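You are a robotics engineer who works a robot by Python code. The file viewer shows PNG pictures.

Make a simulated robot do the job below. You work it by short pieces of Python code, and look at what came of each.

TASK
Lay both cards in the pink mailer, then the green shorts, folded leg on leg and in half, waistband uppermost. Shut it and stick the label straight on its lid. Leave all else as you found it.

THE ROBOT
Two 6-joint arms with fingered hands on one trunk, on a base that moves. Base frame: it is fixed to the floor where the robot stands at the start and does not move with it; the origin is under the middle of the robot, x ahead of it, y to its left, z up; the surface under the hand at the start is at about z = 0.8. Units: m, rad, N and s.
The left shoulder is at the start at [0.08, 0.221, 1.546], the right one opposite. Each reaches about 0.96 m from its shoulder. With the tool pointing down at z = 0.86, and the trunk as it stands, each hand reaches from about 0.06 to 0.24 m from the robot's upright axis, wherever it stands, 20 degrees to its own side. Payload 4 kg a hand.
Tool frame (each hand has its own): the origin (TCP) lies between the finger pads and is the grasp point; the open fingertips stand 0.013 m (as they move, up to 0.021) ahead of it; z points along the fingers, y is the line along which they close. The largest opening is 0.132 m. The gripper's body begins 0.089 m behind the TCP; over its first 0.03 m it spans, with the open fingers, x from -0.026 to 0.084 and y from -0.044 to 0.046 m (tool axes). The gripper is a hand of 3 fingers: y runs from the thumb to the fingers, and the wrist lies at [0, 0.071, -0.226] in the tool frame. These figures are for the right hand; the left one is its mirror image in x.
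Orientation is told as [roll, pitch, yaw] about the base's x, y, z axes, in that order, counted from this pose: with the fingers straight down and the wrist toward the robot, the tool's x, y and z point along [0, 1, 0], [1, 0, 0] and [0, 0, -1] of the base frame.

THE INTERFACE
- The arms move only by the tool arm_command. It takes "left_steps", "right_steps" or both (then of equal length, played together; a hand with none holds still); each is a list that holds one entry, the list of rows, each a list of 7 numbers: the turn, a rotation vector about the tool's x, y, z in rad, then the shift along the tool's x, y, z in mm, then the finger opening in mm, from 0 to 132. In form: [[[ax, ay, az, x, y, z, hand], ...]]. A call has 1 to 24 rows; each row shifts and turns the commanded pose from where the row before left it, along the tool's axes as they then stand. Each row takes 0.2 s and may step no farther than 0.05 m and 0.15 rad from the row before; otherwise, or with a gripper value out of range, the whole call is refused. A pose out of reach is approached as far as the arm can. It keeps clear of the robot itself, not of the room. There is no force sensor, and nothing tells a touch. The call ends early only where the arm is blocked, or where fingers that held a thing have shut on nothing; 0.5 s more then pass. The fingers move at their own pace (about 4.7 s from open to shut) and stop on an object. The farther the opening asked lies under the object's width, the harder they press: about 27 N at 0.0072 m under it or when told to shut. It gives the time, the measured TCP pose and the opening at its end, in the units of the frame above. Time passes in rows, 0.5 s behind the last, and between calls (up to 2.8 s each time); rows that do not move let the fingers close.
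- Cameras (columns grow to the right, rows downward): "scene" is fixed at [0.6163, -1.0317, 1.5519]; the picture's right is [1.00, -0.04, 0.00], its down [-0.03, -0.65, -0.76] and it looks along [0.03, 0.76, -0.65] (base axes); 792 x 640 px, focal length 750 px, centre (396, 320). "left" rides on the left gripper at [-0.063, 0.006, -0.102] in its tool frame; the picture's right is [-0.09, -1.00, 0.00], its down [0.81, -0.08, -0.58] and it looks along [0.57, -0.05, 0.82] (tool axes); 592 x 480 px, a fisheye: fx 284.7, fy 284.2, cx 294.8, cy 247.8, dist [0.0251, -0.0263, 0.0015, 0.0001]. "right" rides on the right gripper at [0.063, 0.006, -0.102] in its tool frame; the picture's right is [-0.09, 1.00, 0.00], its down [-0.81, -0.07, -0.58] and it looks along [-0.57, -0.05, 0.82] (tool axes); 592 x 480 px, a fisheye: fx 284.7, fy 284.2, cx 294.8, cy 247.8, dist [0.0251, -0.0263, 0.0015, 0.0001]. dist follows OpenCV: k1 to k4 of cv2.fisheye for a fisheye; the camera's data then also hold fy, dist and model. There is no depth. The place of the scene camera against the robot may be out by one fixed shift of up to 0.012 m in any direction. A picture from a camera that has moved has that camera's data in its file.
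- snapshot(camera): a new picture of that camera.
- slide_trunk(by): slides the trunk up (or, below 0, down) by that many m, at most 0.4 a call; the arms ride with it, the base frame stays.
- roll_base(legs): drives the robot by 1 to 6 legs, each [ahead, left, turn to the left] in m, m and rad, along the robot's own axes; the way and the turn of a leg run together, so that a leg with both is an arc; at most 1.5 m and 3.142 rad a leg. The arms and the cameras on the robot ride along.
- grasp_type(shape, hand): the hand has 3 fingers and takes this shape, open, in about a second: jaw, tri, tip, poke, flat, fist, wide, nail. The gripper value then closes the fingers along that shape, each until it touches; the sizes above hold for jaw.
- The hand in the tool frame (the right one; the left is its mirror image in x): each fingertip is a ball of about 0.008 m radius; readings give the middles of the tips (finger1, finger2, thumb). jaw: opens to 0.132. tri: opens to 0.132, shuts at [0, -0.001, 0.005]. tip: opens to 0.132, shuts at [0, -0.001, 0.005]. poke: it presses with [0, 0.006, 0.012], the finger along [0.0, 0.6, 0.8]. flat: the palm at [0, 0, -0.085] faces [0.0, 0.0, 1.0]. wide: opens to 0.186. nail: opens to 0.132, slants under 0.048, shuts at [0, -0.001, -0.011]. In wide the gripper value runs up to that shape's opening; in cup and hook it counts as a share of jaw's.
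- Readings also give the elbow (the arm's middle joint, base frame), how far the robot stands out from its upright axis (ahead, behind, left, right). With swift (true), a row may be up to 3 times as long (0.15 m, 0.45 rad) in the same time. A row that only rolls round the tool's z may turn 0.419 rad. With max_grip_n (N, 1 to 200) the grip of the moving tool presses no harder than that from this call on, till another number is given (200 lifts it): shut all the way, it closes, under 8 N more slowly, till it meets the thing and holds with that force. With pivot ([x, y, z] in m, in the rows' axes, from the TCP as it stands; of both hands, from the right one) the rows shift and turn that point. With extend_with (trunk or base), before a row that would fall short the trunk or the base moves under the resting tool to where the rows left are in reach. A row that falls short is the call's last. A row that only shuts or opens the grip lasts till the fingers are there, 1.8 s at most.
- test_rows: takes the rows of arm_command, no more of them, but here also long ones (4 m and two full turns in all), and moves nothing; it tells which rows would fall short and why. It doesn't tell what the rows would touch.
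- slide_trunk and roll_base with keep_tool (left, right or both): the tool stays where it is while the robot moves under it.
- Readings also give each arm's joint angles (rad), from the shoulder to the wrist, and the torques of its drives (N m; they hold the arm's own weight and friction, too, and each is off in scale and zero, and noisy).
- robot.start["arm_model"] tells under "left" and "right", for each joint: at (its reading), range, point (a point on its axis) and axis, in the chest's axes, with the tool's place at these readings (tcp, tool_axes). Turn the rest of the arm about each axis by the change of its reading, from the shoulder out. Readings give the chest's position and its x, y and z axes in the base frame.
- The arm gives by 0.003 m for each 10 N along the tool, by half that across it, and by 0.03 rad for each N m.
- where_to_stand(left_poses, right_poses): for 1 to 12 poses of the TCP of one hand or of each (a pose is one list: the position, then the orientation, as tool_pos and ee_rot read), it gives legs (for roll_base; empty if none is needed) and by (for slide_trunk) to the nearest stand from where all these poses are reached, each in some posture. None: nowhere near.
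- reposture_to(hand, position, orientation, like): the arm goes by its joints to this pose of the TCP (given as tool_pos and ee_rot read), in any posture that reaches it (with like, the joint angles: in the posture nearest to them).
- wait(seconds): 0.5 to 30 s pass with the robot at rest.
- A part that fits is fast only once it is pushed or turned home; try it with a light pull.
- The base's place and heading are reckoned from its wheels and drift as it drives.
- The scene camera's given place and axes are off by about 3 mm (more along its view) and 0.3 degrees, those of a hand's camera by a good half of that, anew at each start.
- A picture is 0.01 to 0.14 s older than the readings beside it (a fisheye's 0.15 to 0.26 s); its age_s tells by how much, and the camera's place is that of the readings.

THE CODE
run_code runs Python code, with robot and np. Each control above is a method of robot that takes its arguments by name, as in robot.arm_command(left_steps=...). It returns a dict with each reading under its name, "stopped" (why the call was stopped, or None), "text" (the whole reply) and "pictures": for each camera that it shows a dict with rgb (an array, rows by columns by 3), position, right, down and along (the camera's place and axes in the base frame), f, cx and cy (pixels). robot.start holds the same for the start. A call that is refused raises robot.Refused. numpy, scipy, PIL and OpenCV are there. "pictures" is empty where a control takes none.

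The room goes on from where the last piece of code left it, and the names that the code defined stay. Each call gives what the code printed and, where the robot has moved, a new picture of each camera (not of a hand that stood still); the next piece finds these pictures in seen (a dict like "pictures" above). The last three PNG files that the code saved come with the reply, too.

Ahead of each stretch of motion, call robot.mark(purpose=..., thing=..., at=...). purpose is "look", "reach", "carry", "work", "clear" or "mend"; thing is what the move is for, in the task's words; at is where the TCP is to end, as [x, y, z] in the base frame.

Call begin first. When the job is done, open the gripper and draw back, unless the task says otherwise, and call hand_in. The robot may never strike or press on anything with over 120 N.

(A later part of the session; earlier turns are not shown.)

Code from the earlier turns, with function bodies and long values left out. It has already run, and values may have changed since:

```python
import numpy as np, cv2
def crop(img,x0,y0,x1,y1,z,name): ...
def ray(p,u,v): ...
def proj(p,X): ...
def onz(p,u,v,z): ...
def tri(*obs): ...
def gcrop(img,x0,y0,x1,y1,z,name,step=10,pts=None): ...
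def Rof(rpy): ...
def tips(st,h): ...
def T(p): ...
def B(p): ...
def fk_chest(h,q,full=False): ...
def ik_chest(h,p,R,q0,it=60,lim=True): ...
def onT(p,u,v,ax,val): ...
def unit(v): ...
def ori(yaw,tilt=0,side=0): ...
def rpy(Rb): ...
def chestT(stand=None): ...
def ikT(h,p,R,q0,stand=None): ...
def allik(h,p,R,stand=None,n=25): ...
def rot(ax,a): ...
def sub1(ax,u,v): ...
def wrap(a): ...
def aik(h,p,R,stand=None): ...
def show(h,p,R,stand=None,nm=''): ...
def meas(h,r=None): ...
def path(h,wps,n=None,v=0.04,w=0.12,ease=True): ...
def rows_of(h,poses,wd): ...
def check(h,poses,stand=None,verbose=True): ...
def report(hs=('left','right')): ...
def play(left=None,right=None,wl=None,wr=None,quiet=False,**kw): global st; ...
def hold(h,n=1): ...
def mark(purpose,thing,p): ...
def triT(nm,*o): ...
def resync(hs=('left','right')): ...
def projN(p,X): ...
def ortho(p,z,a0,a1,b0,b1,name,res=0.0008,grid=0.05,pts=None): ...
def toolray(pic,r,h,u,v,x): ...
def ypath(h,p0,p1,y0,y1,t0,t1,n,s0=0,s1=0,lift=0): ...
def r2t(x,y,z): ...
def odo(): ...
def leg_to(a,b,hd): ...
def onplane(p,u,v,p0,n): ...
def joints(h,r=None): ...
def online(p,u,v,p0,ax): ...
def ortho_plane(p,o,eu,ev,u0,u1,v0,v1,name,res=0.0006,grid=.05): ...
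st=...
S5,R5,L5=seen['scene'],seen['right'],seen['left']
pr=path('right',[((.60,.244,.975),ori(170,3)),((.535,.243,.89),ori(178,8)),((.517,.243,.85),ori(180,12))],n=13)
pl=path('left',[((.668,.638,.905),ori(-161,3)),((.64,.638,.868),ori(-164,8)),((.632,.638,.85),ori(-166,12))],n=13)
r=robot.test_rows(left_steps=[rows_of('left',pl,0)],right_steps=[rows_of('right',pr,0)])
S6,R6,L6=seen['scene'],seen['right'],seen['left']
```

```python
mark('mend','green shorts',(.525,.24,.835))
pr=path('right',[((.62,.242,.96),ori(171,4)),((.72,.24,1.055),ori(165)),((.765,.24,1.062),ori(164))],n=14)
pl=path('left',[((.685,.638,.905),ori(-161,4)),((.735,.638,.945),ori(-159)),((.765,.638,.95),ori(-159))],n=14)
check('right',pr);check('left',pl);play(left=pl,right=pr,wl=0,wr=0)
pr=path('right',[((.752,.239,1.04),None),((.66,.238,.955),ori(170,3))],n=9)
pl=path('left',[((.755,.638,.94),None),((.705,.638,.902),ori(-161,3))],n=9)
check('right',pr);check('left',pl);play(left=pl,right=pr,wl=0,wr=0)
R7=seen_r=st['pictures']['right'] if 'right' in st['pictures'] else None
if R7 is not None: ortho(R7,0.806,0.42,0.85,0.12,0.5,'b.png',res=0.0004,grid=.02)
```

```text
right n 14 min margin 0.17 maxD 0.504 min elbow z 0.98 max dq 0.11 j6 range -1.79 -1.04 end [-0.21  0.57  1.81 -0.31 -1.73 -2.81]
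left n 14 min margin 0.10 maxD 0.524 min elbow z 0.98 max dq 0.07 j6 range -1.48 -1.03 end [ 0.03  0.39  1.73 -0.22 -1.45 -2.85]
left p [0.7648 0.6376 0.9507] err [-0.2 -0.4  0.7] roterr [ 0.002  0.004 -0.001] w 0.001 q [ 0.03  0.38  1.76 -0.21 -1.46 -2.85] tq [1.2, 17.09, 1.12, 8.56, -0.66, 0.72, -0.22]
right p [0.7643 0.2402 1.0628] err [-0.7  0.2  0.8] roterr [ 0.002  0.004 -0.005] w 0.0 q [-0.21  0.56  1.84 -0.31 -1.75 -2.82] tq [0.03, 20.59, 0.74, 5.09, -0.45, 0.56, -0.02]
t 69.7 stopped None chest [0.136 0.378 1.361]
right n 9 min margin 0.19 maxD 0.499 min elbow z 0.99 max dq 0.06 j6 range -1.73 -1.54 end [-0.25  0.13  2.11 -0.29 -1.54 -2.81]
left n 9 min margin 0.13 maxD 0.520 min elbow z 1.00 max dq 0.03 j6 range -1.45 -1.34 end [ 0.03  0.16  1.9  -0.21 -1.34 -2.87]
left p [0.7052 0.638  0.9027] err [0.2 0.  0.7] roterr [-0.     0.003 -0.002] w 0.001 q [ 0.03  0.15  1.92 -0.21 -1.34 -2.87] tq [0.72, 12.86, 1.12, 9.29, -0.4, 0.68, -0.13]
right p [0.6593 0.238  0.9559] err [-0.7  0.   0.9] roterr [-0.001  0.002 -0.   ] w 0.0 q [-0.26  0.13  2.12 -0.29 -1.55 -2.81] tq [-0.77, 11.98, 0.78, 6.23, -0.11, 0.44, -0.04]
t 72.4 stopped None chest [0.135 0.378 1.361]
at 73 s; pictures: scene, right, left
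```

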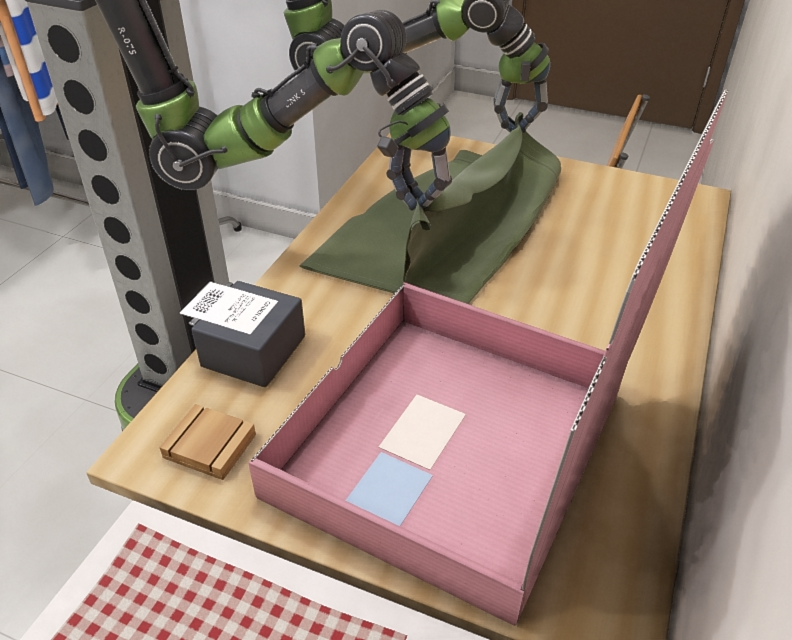

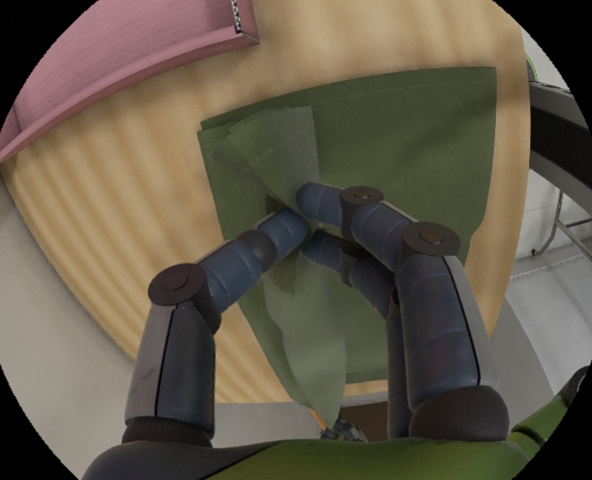

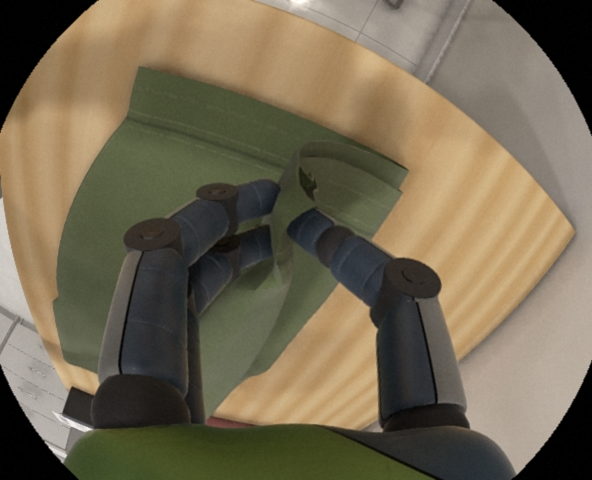

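```python
report(); print(odo())
S7,R7,L7=seen['scene'],seen['right'],seen['left']
ortho(R7,0.806,0.42,0.85,0.12,0.5,'a.png',res=0.0005,grid=.02)
ortho(L7,0.81,0.46,0.85,0.2,0.72,'b.png',res=0.0005,grid=.02)
```

```text
left p [0.7052 0.638  0.9027] err [0.2 0.  0.7] roterr [-0.     0.003 -0.002] w 0.001 q [ 0.03  0.15  1.92 -0.21 -1.34 -2.87] tq [0.72, 12.86, 1.12, 9.29, -0.4, 0.68, -0.13]
right p [0.6593 0.238  0.9559] err [-0.7  0.   0.9] roterr [-0.001  0.002 -0.   ] w 0.0 q [-0.26  0.13  2.12 -0.29 -1.55 -2.81] tq [-0.77, 11.98, 0.78, 6.23, -0.11, 0.44, -0.04]
t 72.4 stopped None chest [0.135 0.378 1.361]
(np.float64(0.1344615331391772), np.float64(0.37583909603161564), np.float64(-0.03825564721697482))
at 73 s; pictures: a.png, b.png
```

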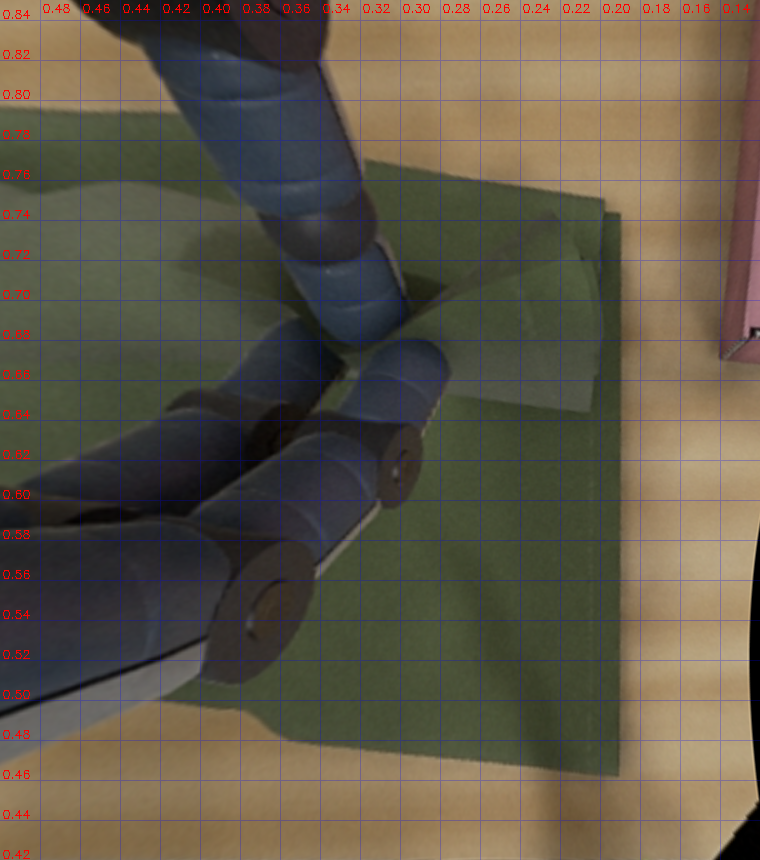

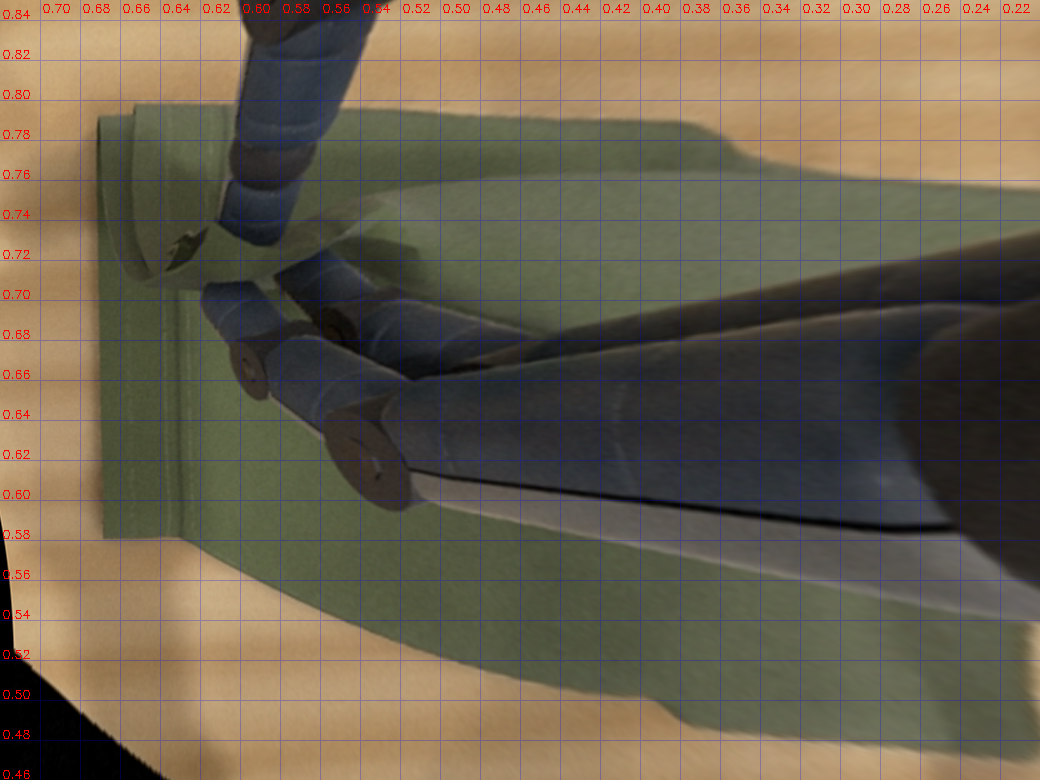

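```python
mark('work','green shorts',(.527,.236,.836))
pr=path('right',[((.575,.237,.88),ori(177,10)),((.527,.236,.836),ori(180,18))],n=10)
pl=path('left',[((.665,.638,.865),ori(-164,10)),((.634,.638,.84),ori(-167,18))],n=10)
check('right',pr);check('left',pl)
r=robot.test_rows(left_steps=[rows_of('left',pl,0)],right_steps=[rows_of('right',pr,0)]);print(r['text'][:200])
if 'fall short' not in r['text']:
    play(left=pl,right=pr,wl=0,wr=0)
    mark('clear','green shorts',(.51,.236,.90))
    play(left=hold('left',1),right=hold('right',1),wl=44,wr=44)
```

```text
right n 10 min margin 0.19 maxD 0.418 min elbow z 0.98 max dq 0.12 j6 range -1.52 -0.81 end [-0.41 -0.5   2.23 -0.49 -0.81 -2.56]
left n 10 min margin 0.12 maxD 0.477 min elbow z 0.98 max dq 0.07 j6 range -1.32 -0.82 end [ 0.03 -0.24  2.05 -0.23 -0.82 -2.88]
every row is in reach
left fingertips at the last pose, as now bent (base frame): [[0.835, 0.325, 0.831], [0.83, 0.301, 0.831], [0.85, 0.309, 0.838]]
right fingertips at the last pose, as now bent (ba
left p [0.6332 0.6373 0.8403] err [-0.8 -0.7  0.3] roterr [-0.  0.  0.] w 0.0008 q [ 0.03 -0.24  2.06 -0.23 -0.82 -2.88] tq [1.42, 6.12, 1.15, 10.29, -0.87, 1.0, -0.24]
right p [0.5258 0.2363 0.8365] err [-1.2  0.3  0.5] roterr [ 0.002 -0.001 -0.005] w 0.0 q [-0.42 -0.52  2.23 -0.5  -0.81 -2.55] tq [-0.04, 0.2, 0.85, 6.43, -0.62, 0.23, -0.15]
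t 75.4 stopped None chest [0.133 0.377 1.361]
left p [0.6335 0.6383 0.8407] err [-0.5  0.3  0.7] roterr [ 0.002 -0.003 -0.002] w 0.0452 q [ 0.03 -0.24  2.06 -0.23 -0.82 -2.88] tq [0.06, 6.16, 1.18, 9.71, -0.23, 0.83, -0.06]
right p [0.5258 0.2357 0.8368] err [-1.2 -0.3  0.8] roterr [-0.    -0.001 -0.004] w 0.046 q [-0.42 -0.51  2.24 -0.49 -0.81 -2.56] tq [-0.94, 2.03, 1.07, 6.58, -0.2, 0.54, 0.08]
t 76.8 stopped None chest [0.133 0.377 1.361]
at 77 s; pictures: scene, right, left
```

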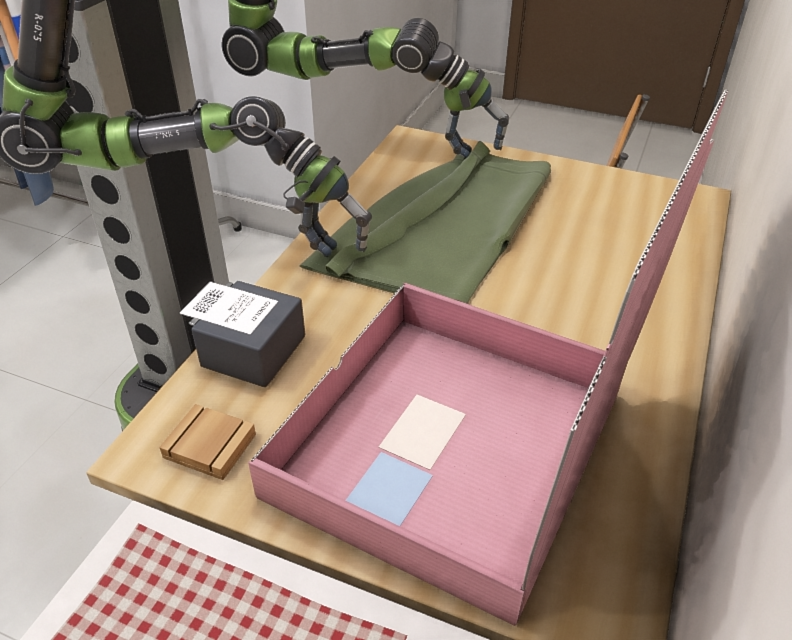

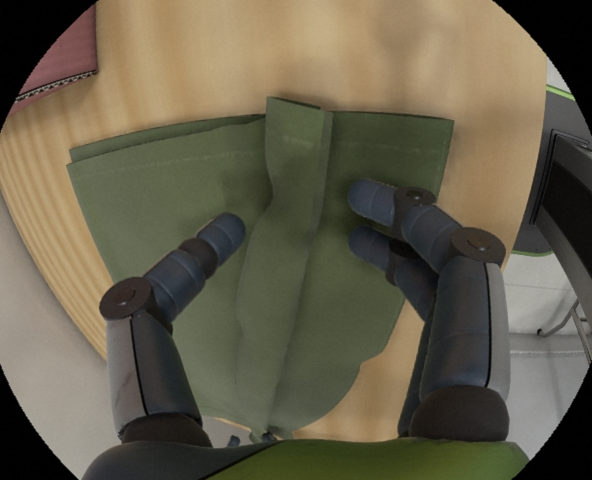

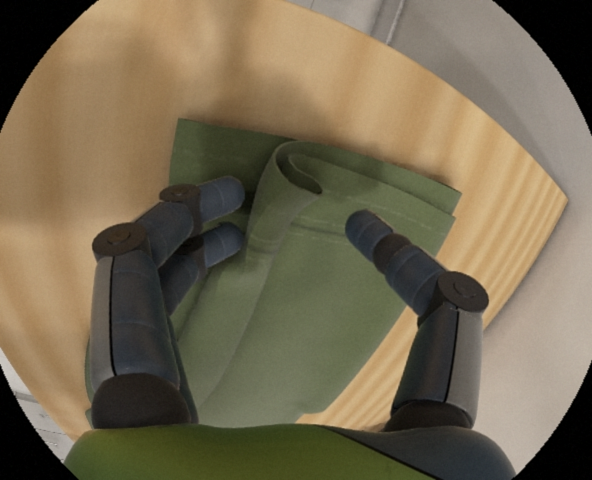

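```python
S8,R8,L8=seen['scene'],seen['right'],seen['left']
gcrop(S8['rgb'],290,120,560,310,4.2,'a.png')
ortho(R8,0.812,0.42,0.82,0.14,0.55,'b.png',res=0.0004,grid=.02)
ortho(L8,0.815,0.46,0.82,0.32,0.72,'c.png',res=0.0004,grid=.02)
for h in('left','right'):print(h,[T(t).round(3) for t in tips(st,h)])
```

```text
left [array([0.605, 0.643, 0.827]), array([0.61 , 0.62 , 0.826]), array([0.665, 0.646, 0.847])]
right [array([0.499, 0.224, 0.822]), array([0.498, 0.248, 0.823]), array([0.557, 0.235, 0.843])]
at 77 s; pictures: a.png, b.png, c.png
```

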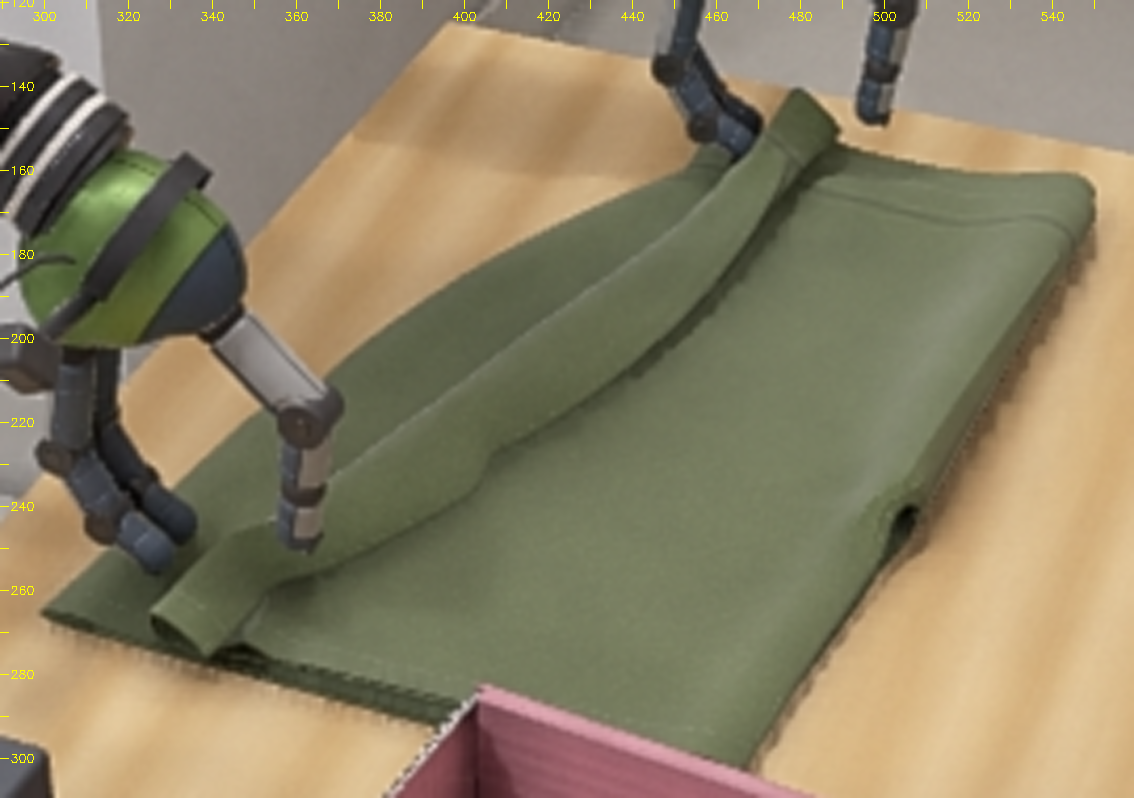

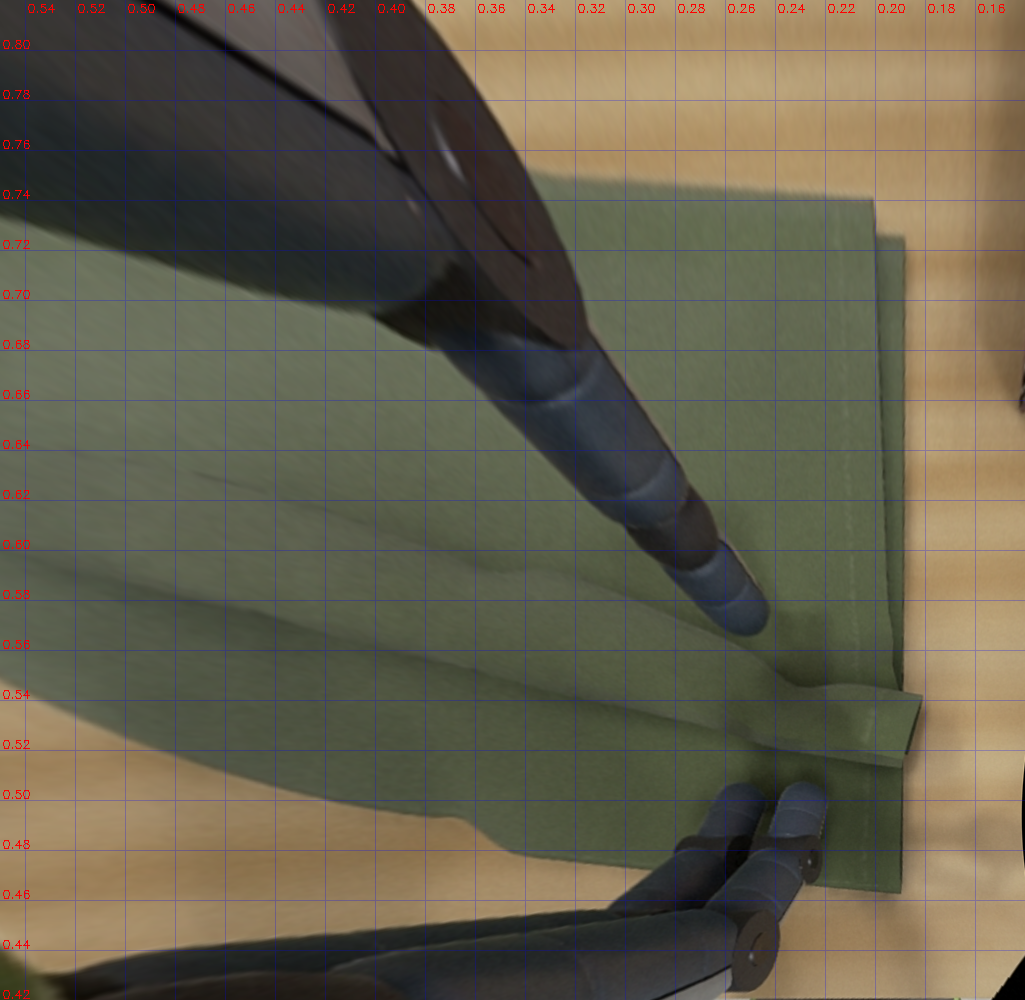

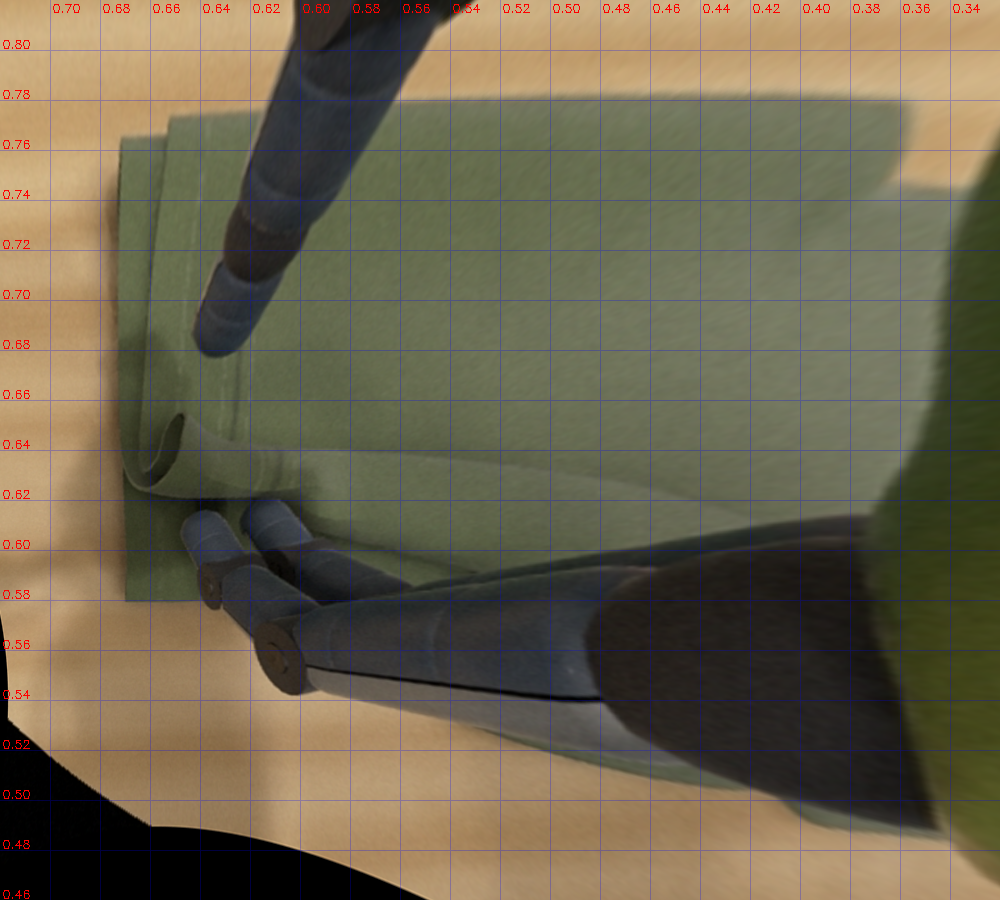

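```python
def bythumb(pt,R,w): return (np.array(pt)-R@[0,-(w/2000+.009),.004],R)
W=60
Rr=ori(172,-18);Rl=ori(-157,-18)
mark('mend','green shorts',bythumb((.49,.325,.82),Rr,W)[0])
pr=path('right',[((.535,.245,.868),ori(178,8)),bythumb((.605,.295,.85),ori(174,-12),W),bythumb((.612,.30,.8165),Rr,W)],n=13)
pl=path('left',[((.64,.63,.878),ori(-163,8)),bythumb((.675,.545,.853),ori(-158,-12),W),bythumb((.675,.535,.8185),Rl,W)],n=13)
check('right',pr);check('left',pl)
print('wrist gap',min(np.linalg.norm(aik('right',*a)[3]-aik('left',*b)[3]) for a,b in zip(pr,pl)))
for h,e in(('right',bythumb((.485,.325,.82),Rr,W)),('left',bythumb((.545,.56,.82),Rl,W))): show(h,*e)
r=robot.test_rows(left_steps=[rows_of('left',pl,W)],right_steps=[rows_of('right',pr,W)]);print(r['text'][:400])
if 'fall short' not in r['text']:
    play(left=pl,right=pr,wl=W,wr=W)
    for h in('left','right'):print(h,[T(t).round(4) for t in tips(st,h)])
    pr=path('right',[bythumb((.552,.312,.8165),Rr,W)],n=7);pl=path('left',[bythumb((.612,.547,.818),Rl,W)],n=7)
    check('right',pr);check('left',pl);play(left=pl,right=pr,wl=W,wr=W)
```

```text
right n 13 min margin 0.28 maxD 0.494 min elbow z 0.98 max dq 0.12 j6 range -1.59 -0.86 end [-0.38  0.07  1.84 -0.19 -1.58 -2.65]
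left n 13 min margin 0.12 maxD 0.529 min elbow z 0.98 max dq 0.12 j6 range -1.58 -0.87 end [-0.17  0.18  1.71 -0.21 -1.56 -2.6 ]
wrist gap 0.22695275347888177
 r q [-0.62 -0.2   2.13 -0.26 -1.65 -2.44] m 0.36 D 0.415 elb [0.18 0.14 0.99] wr [0.45 0.33 1.07]
 l q [-0.17 -0.16  2.1  -0.2  -1.61 -2.61] m 0.39 D 0.424 elb [0.19 0.6  0.99] wr [0.51 0.55 1.07]
every row is in reach
left fingertips at the last pose, as now bent (base frame): [[0.772, 0.214, 0.839], [0.771, 0.19, 0.84], [0.831, 0.2, 0.821]]
right fingertips at the last pose, as now bent (base frame): [[0.619, 0.039, 0.837], [0.632, 0.06, 0.837], [0.675, 0.017, 0.819]]
left p [0.6414 0.5211 0.835 ] err [-0.6  0.1  0.6] roterr [ 0.    -0.004 -0.001] w 0.0601 q [-0.18  0.17  1.73 -0.21 -1.57 -2.6 ] tq [0.08, 13.73, 1.18, 8.75, -0.14, 0.4, -0.01]
right p [0.5757 0.3045 0.8326] err [-0.8 -0.4  0.2] roterr [ 0.002  0.003 -0.003] w 0.0601 q [-0.39  0.05  1.87 -0.19 -1.58 -2.66] tq [-0.68, 12.24, 0.54, 5.93, 0.02, 0.19, 0.09]
t 79.9 stopped None chest [0.135 0.377 1.361]
left [array([0.6015, 0.5177, 0.8424]), array([0.6114, 0.4949, 0.8424]), array([0.6743, 0.5343, 0.8195])]
right [array([0.5371, 0.2983, 0.8396]), array([0.5398, 0.3222, 0.8394]), array([0.6118, 0.299 , 0.8162])]
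right n 7 min margin 0.35 maxD 0.490 min elbow z 0.98 max dq 0.03 j6 range -1.61 -1.58 end [-0.48 -0.07  1.99 -0.22 -1.61 -2.57]
left n 7 min margin 0.39 maxD 0.524 min elbow z 0.99 max dq 0.04 j6 range -1.6 -1.57 end [-0.17  0.01  1.91 -0.21 -1.6  -2.61]
left p [0.5786 0.5335 0.8345] err [-0.4  0.5  0.6] roterr [ 0.002 -0.002 -0.   ] w 0.0601 q [-0.18  0.    1.93 -0.21 -1.6  -2.61] tq [0.63, 9.64, 1.13, 9.23, -0.12, 0.24, -0.11]
right p [0.5155 0.3168 0.833 ] err [-1.  -0.1  0.6] roterr [ 0.003  0.003 -0.003] w 0.0603 q [-0.49 -0.08  2.01 -0.22 -1.61 -2.57] tq [-1.43, 9.39, 0.87, 6.09, -0.01, -0.15, 0.08]
t 81.9 stopped None chest [0.134 0.377 1.361]
at 82 s; pictures: scene, right, left
```

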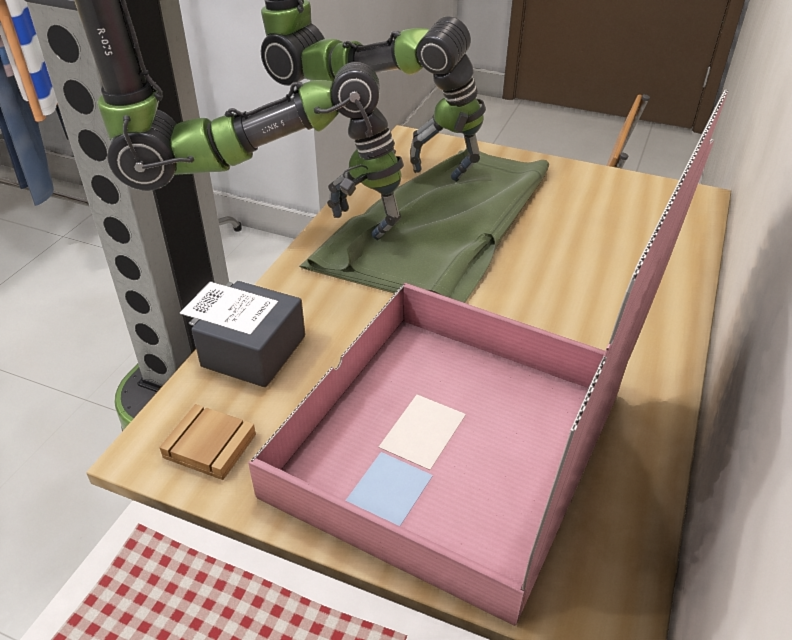

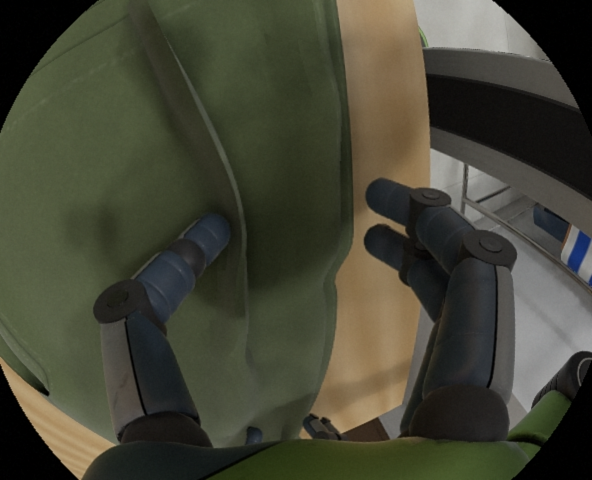

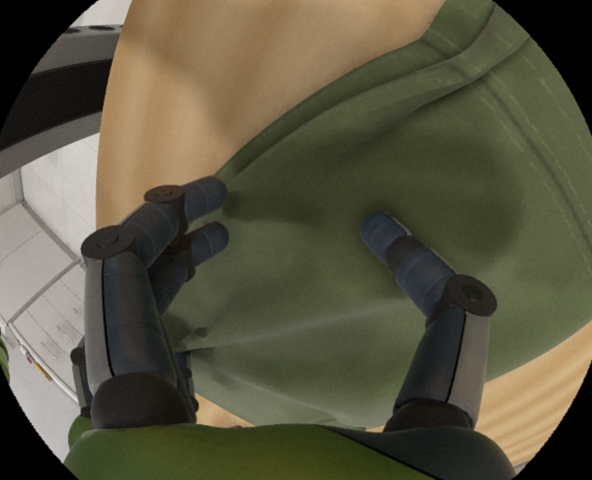

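```python
S9,R9,L9=seen['scene'],seen['right'],seen['left']
def enh(img):
    x=np.asarray(img).astype(float);return np.clip((x-40)*2.0+30,0,255)
gcrop(enh(S9['rgb']),290,120,560,310,4.2,'a.png')
gcrop(enh(R9['rgb']),0,0,420,450,2.3,'b.png',step=20)
gcrop(enh(L9['rgb']),150,0,592,430,2.3,'c.png',step=20)
```

```text
at 82 s; pictures: a.png, b.png, c.png
```

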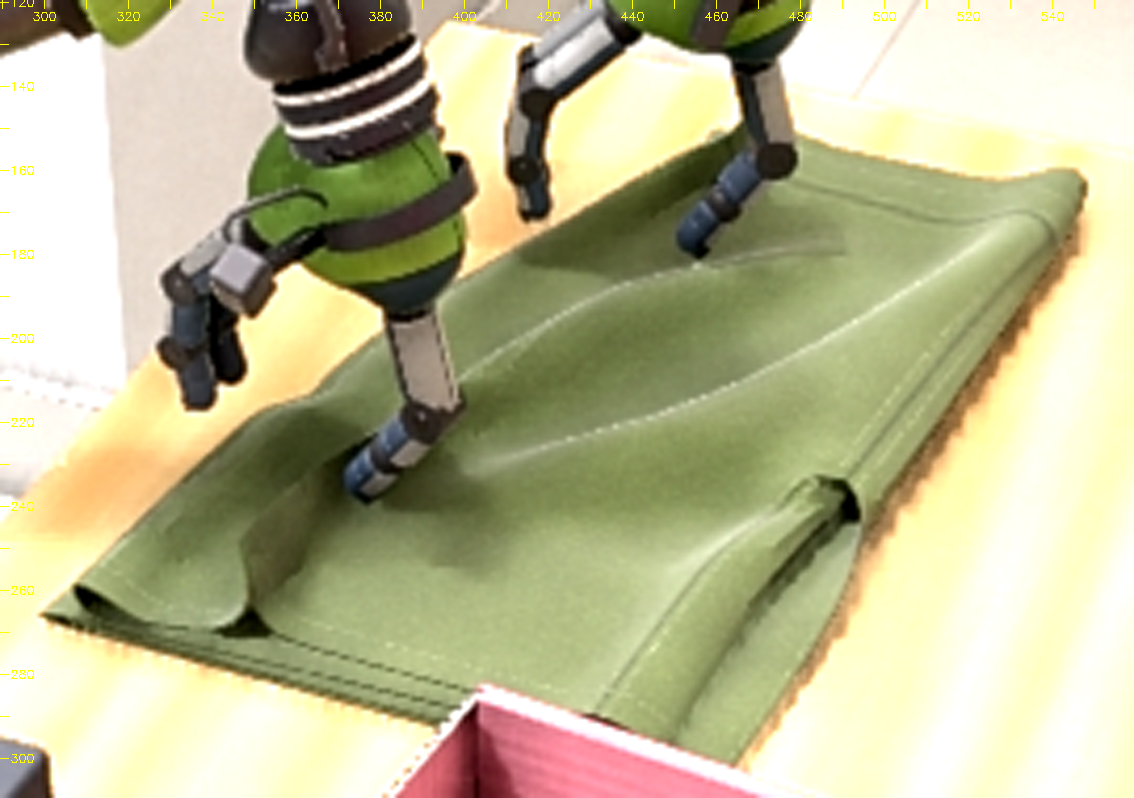

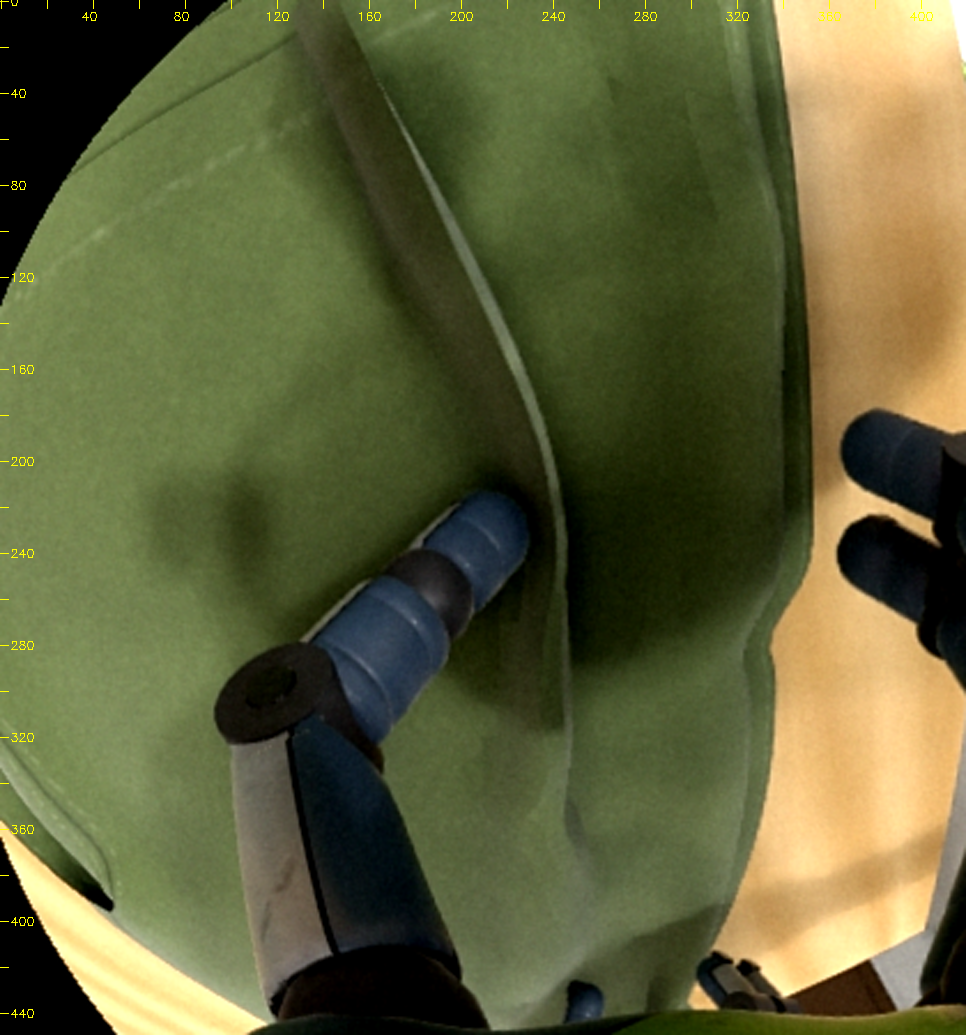

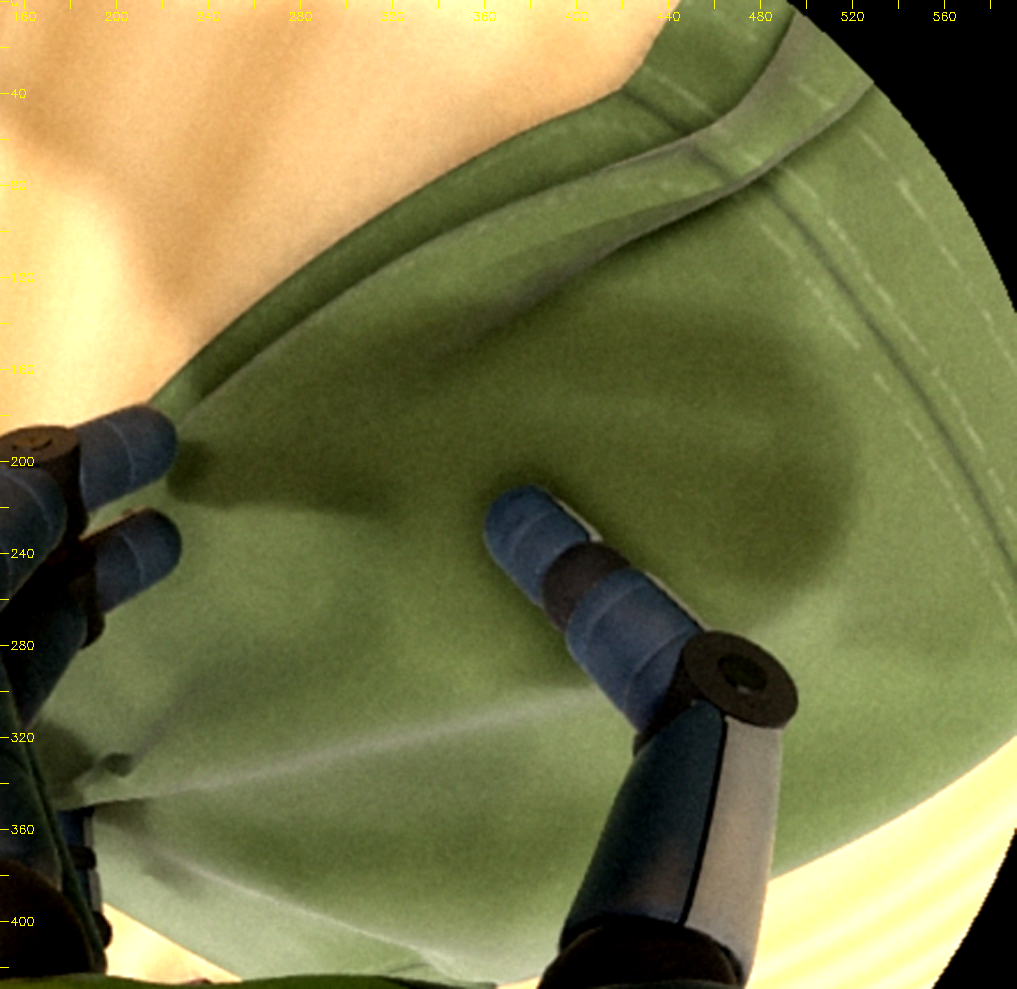

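```python
mark('mend','green shorts',bythumb((.71,.285,.8165),Rr,W)[0])
pr=path('right',[bythumb((.56,.311,.836),Rr,W),bythumb((.64,.293,.842),Rr,W),bythumb((.672,.285,.83),Rr,W)],n=9)
pl=path('left',[bythumb((.62,.555,.838),Rl,W),bythumb((.65,.62,.85),Rl,W),bythumb((.655,.645,.842),Rl,W)],n=9)
check('right',pr);check('left',pl);play(left=pl,right=pr,wl=W,wr=W)
```

```text
right n 9 min margin 0.27 maxD 0.529 min elbow z 0.98 max dq 0.06 j6 range -1.66 -1.57 end [-0.3   0.21  1.71 -0.16 -1.57 -2.73]
left n 9 min margin 0.15 maxD 0.494 min elbow z 0.99 max dq 0.04 j6 range -1.66 -1.61 end [ 0.08  0.13  1.85 -0.12 -1.61 -2.85]
left p [0.6215 0.6315 0.8581] err [-0.5  0.6  0.2] roterr [ 0.002 -0.002 -0.   ] w 0.0601 q [ 0.08  0.12  1.86 -0.12 -1.61 -2.85] tq [0.64, 12.86, 1.16, 8.67, -0.18, 0.43, -0.1]
right p [0.6358 0.2898 0.8464] err [-0.7 -0.1  0.5] roterr [ 0.002  0.003 -0.003] w 0.0601 q [-0.3   0.2   1.73 -0.16 -1.57 -2.73] tq [-0.47, 14.91, 1.0, 6.27, -0.11, 0.14, 0.03]
t 84.5 stopped None chest [0.135 0.378 1.361]
at 84 s; pictures: scene, right, left
```

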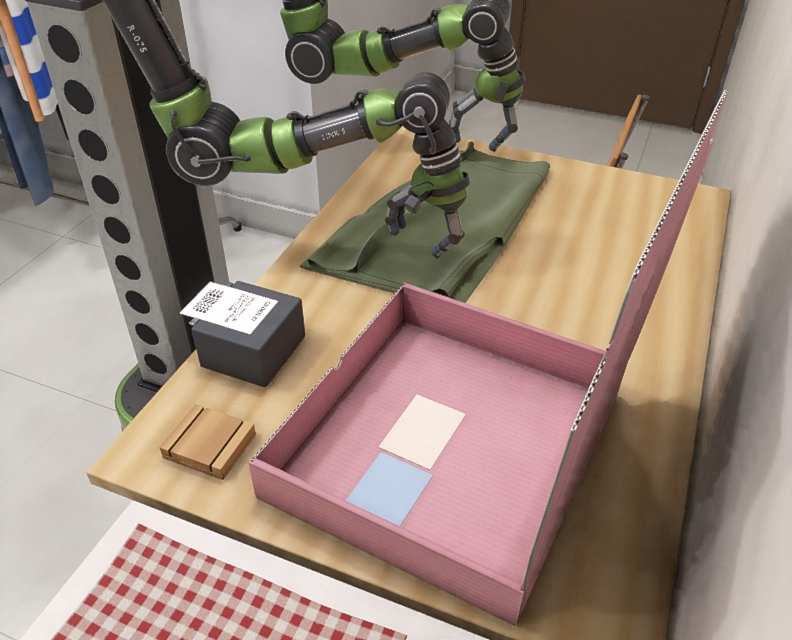

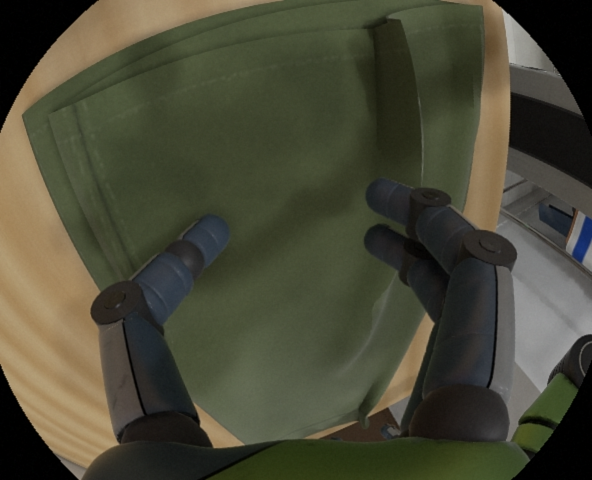

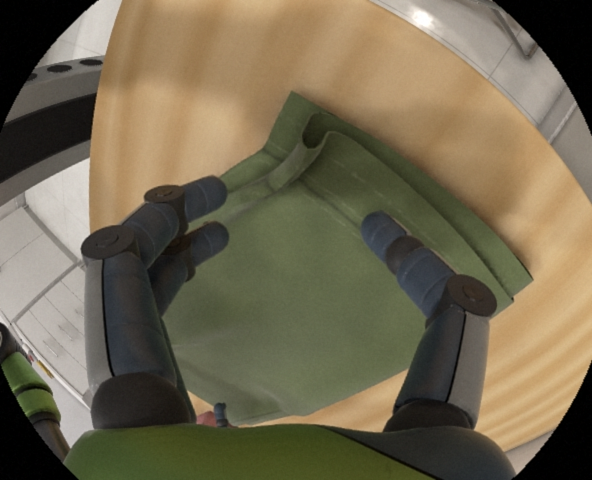

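```python
S10,R10,L10=seen['scene'],seen['right'],seen['left']
gcrop(enh(L10['rgb']),200,70,420,260,5,'a.png')
gcrop(enh(S10['rgb']),420,125,560,230,7,'b.png')
ortho({**R10,'rgb':enh(R10['rgb'])},0.808,0.42,0.82,0.14,0.55,'c.png',res=0.0004,grid=.02)
triT('curl seam stitch',(L9,483,77),(L10,301,177))
triT('curl crease stitch',(L9,452,62),(L10,270,180))
triT('low corner stitch',(L9,421,38),(L10,263,148))
triT('curl tip',(S10,474,142),(L10,326,132))
triT('low corner',(L8,178,118),(L10,292,91))
triT('waist fold outer',(L8,461,191),(L10,533,279));triT('waist fold inner',(L8,455,217),(L10,514,301))
```

```text
curl seam stitch [0.6076 0.6306 0.8085] [0.0004, 0.0004]
curl crease stitch [0.5934 0.6242 0.8191] [0.0016, 0.0016]
low corner stitch [0.5777 0.6294 0.7997] [0.0001, 0.0001]
curl tip [0.6103 0.6664 0.8292] [0.0014, 0.0014]
low corner [0.5792 0.6692 0.8052] [0.0009, 0.0009]
waist fold outer [0.7597 0.673  0.8173] [0.0002, 0.0002]
waist fold inner [0.7552 0.656  0.826 ] [0.0, 0.0]
at 84 s; pictures: a.png, b.png, c.png
```

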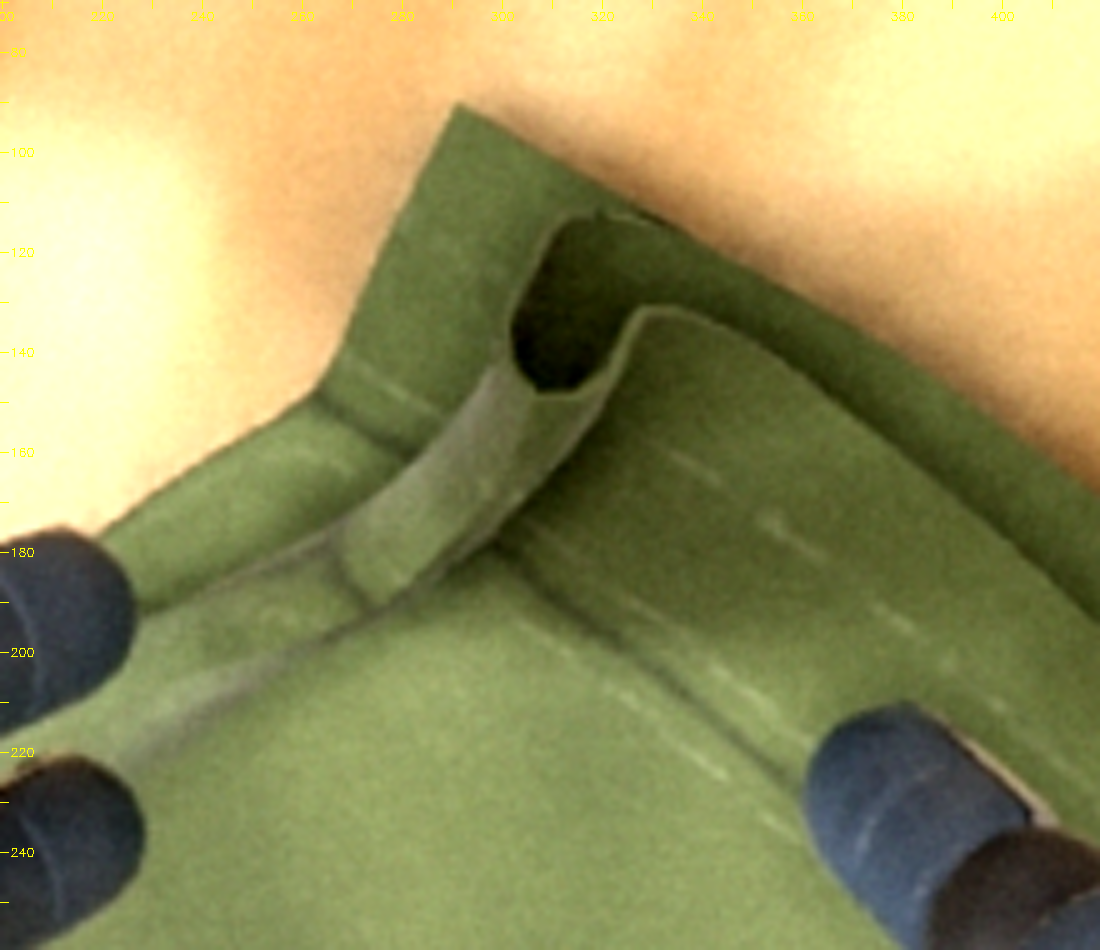

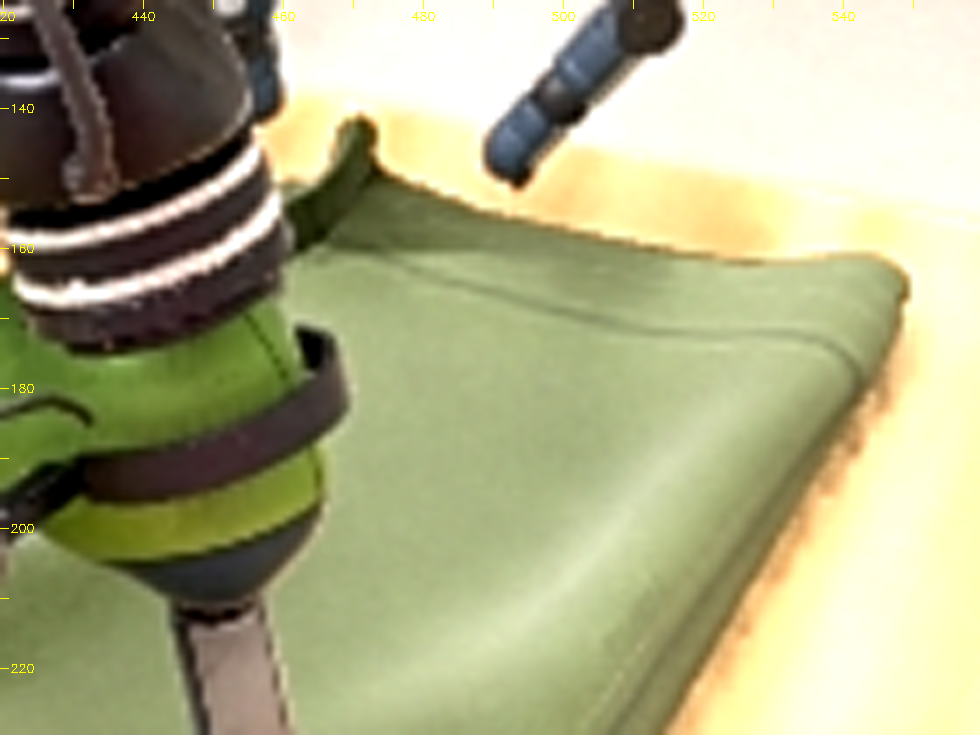

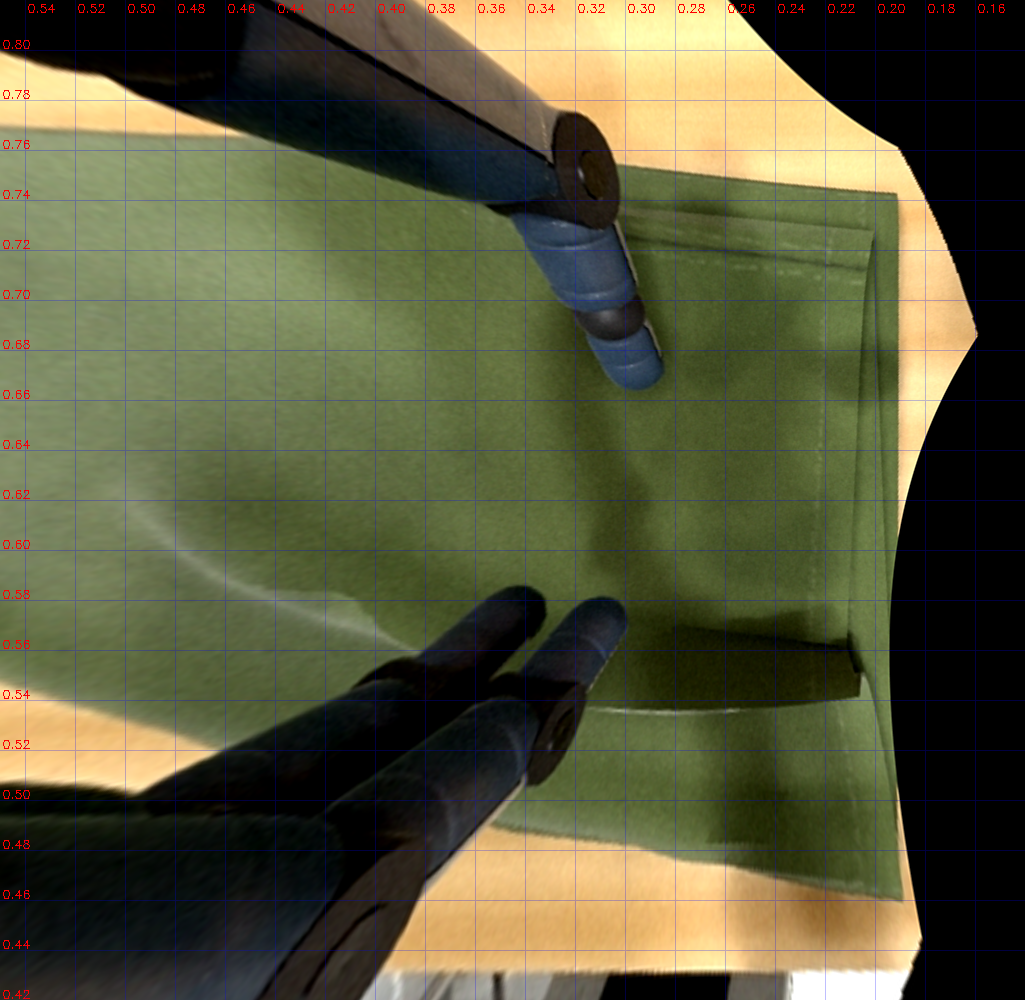

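```python
pr=path('right',[bythumb((.678,.275,.8165),Rr,W)],n=4)
pl=path('left',[bythumb((.642,.647,.828),Rl,W)],n=4)
play(left=pl,right=pr,wl=W,wr=W,quiet=True)
pr=path('right',[bythumb((.710,.268,.8165),Rr,W)],n=7)
pl=path('left',[bythumb((.607,.648,.827),Rl,W),bythumb((.583,.648,.824),Rl,W)],n=7)
check('right',pr);check('left',pl);play(left=pl,right=pr,wl=W,wr=W)
```

```text
right n 7 min margin 0.23 maxD 0.562 min elbow z 1.00 max dq 0.02 j6 range -1.52 -1.49 end [-0.24  0.28  1.57 -0.14 -1.49 -2.77]
left n 7 min margin 0.13 maxD 0.487 min elbow z 0.98 max dq 0.03 j6 range -1.59 -1.58 end [ 0.1  -0.07  2.02 -0.11 -1.58 -2.87]
left p [0.55   0.6346 0.8403] err [0.  0.6 0.4] roterr [ 0.002 -0.002 -0.   ] w 0.0603 q [ 0.11 -0.08  2.03 -0.11 -1.58 -2.87] tq [-0.26, 7.85, 1.18, 9.15, -0.22, 0.35, -0.01]
right p [0.6737 0.2729 0.8335] err [-0.8 -0.1  1.1] roterr [ 0.002  0.003 -0.003] w 0.0601 q [-0.25  0.27  1.59 -0.14 -1.5  -2.78] tq [-0.62, 16.67, 1.02, 6.41, -0.11, 0.2, -0.02]
t 87.7 stopped None chest [0.135 0.378 1.361]
at 88 s; pictures: scene, right, left
```

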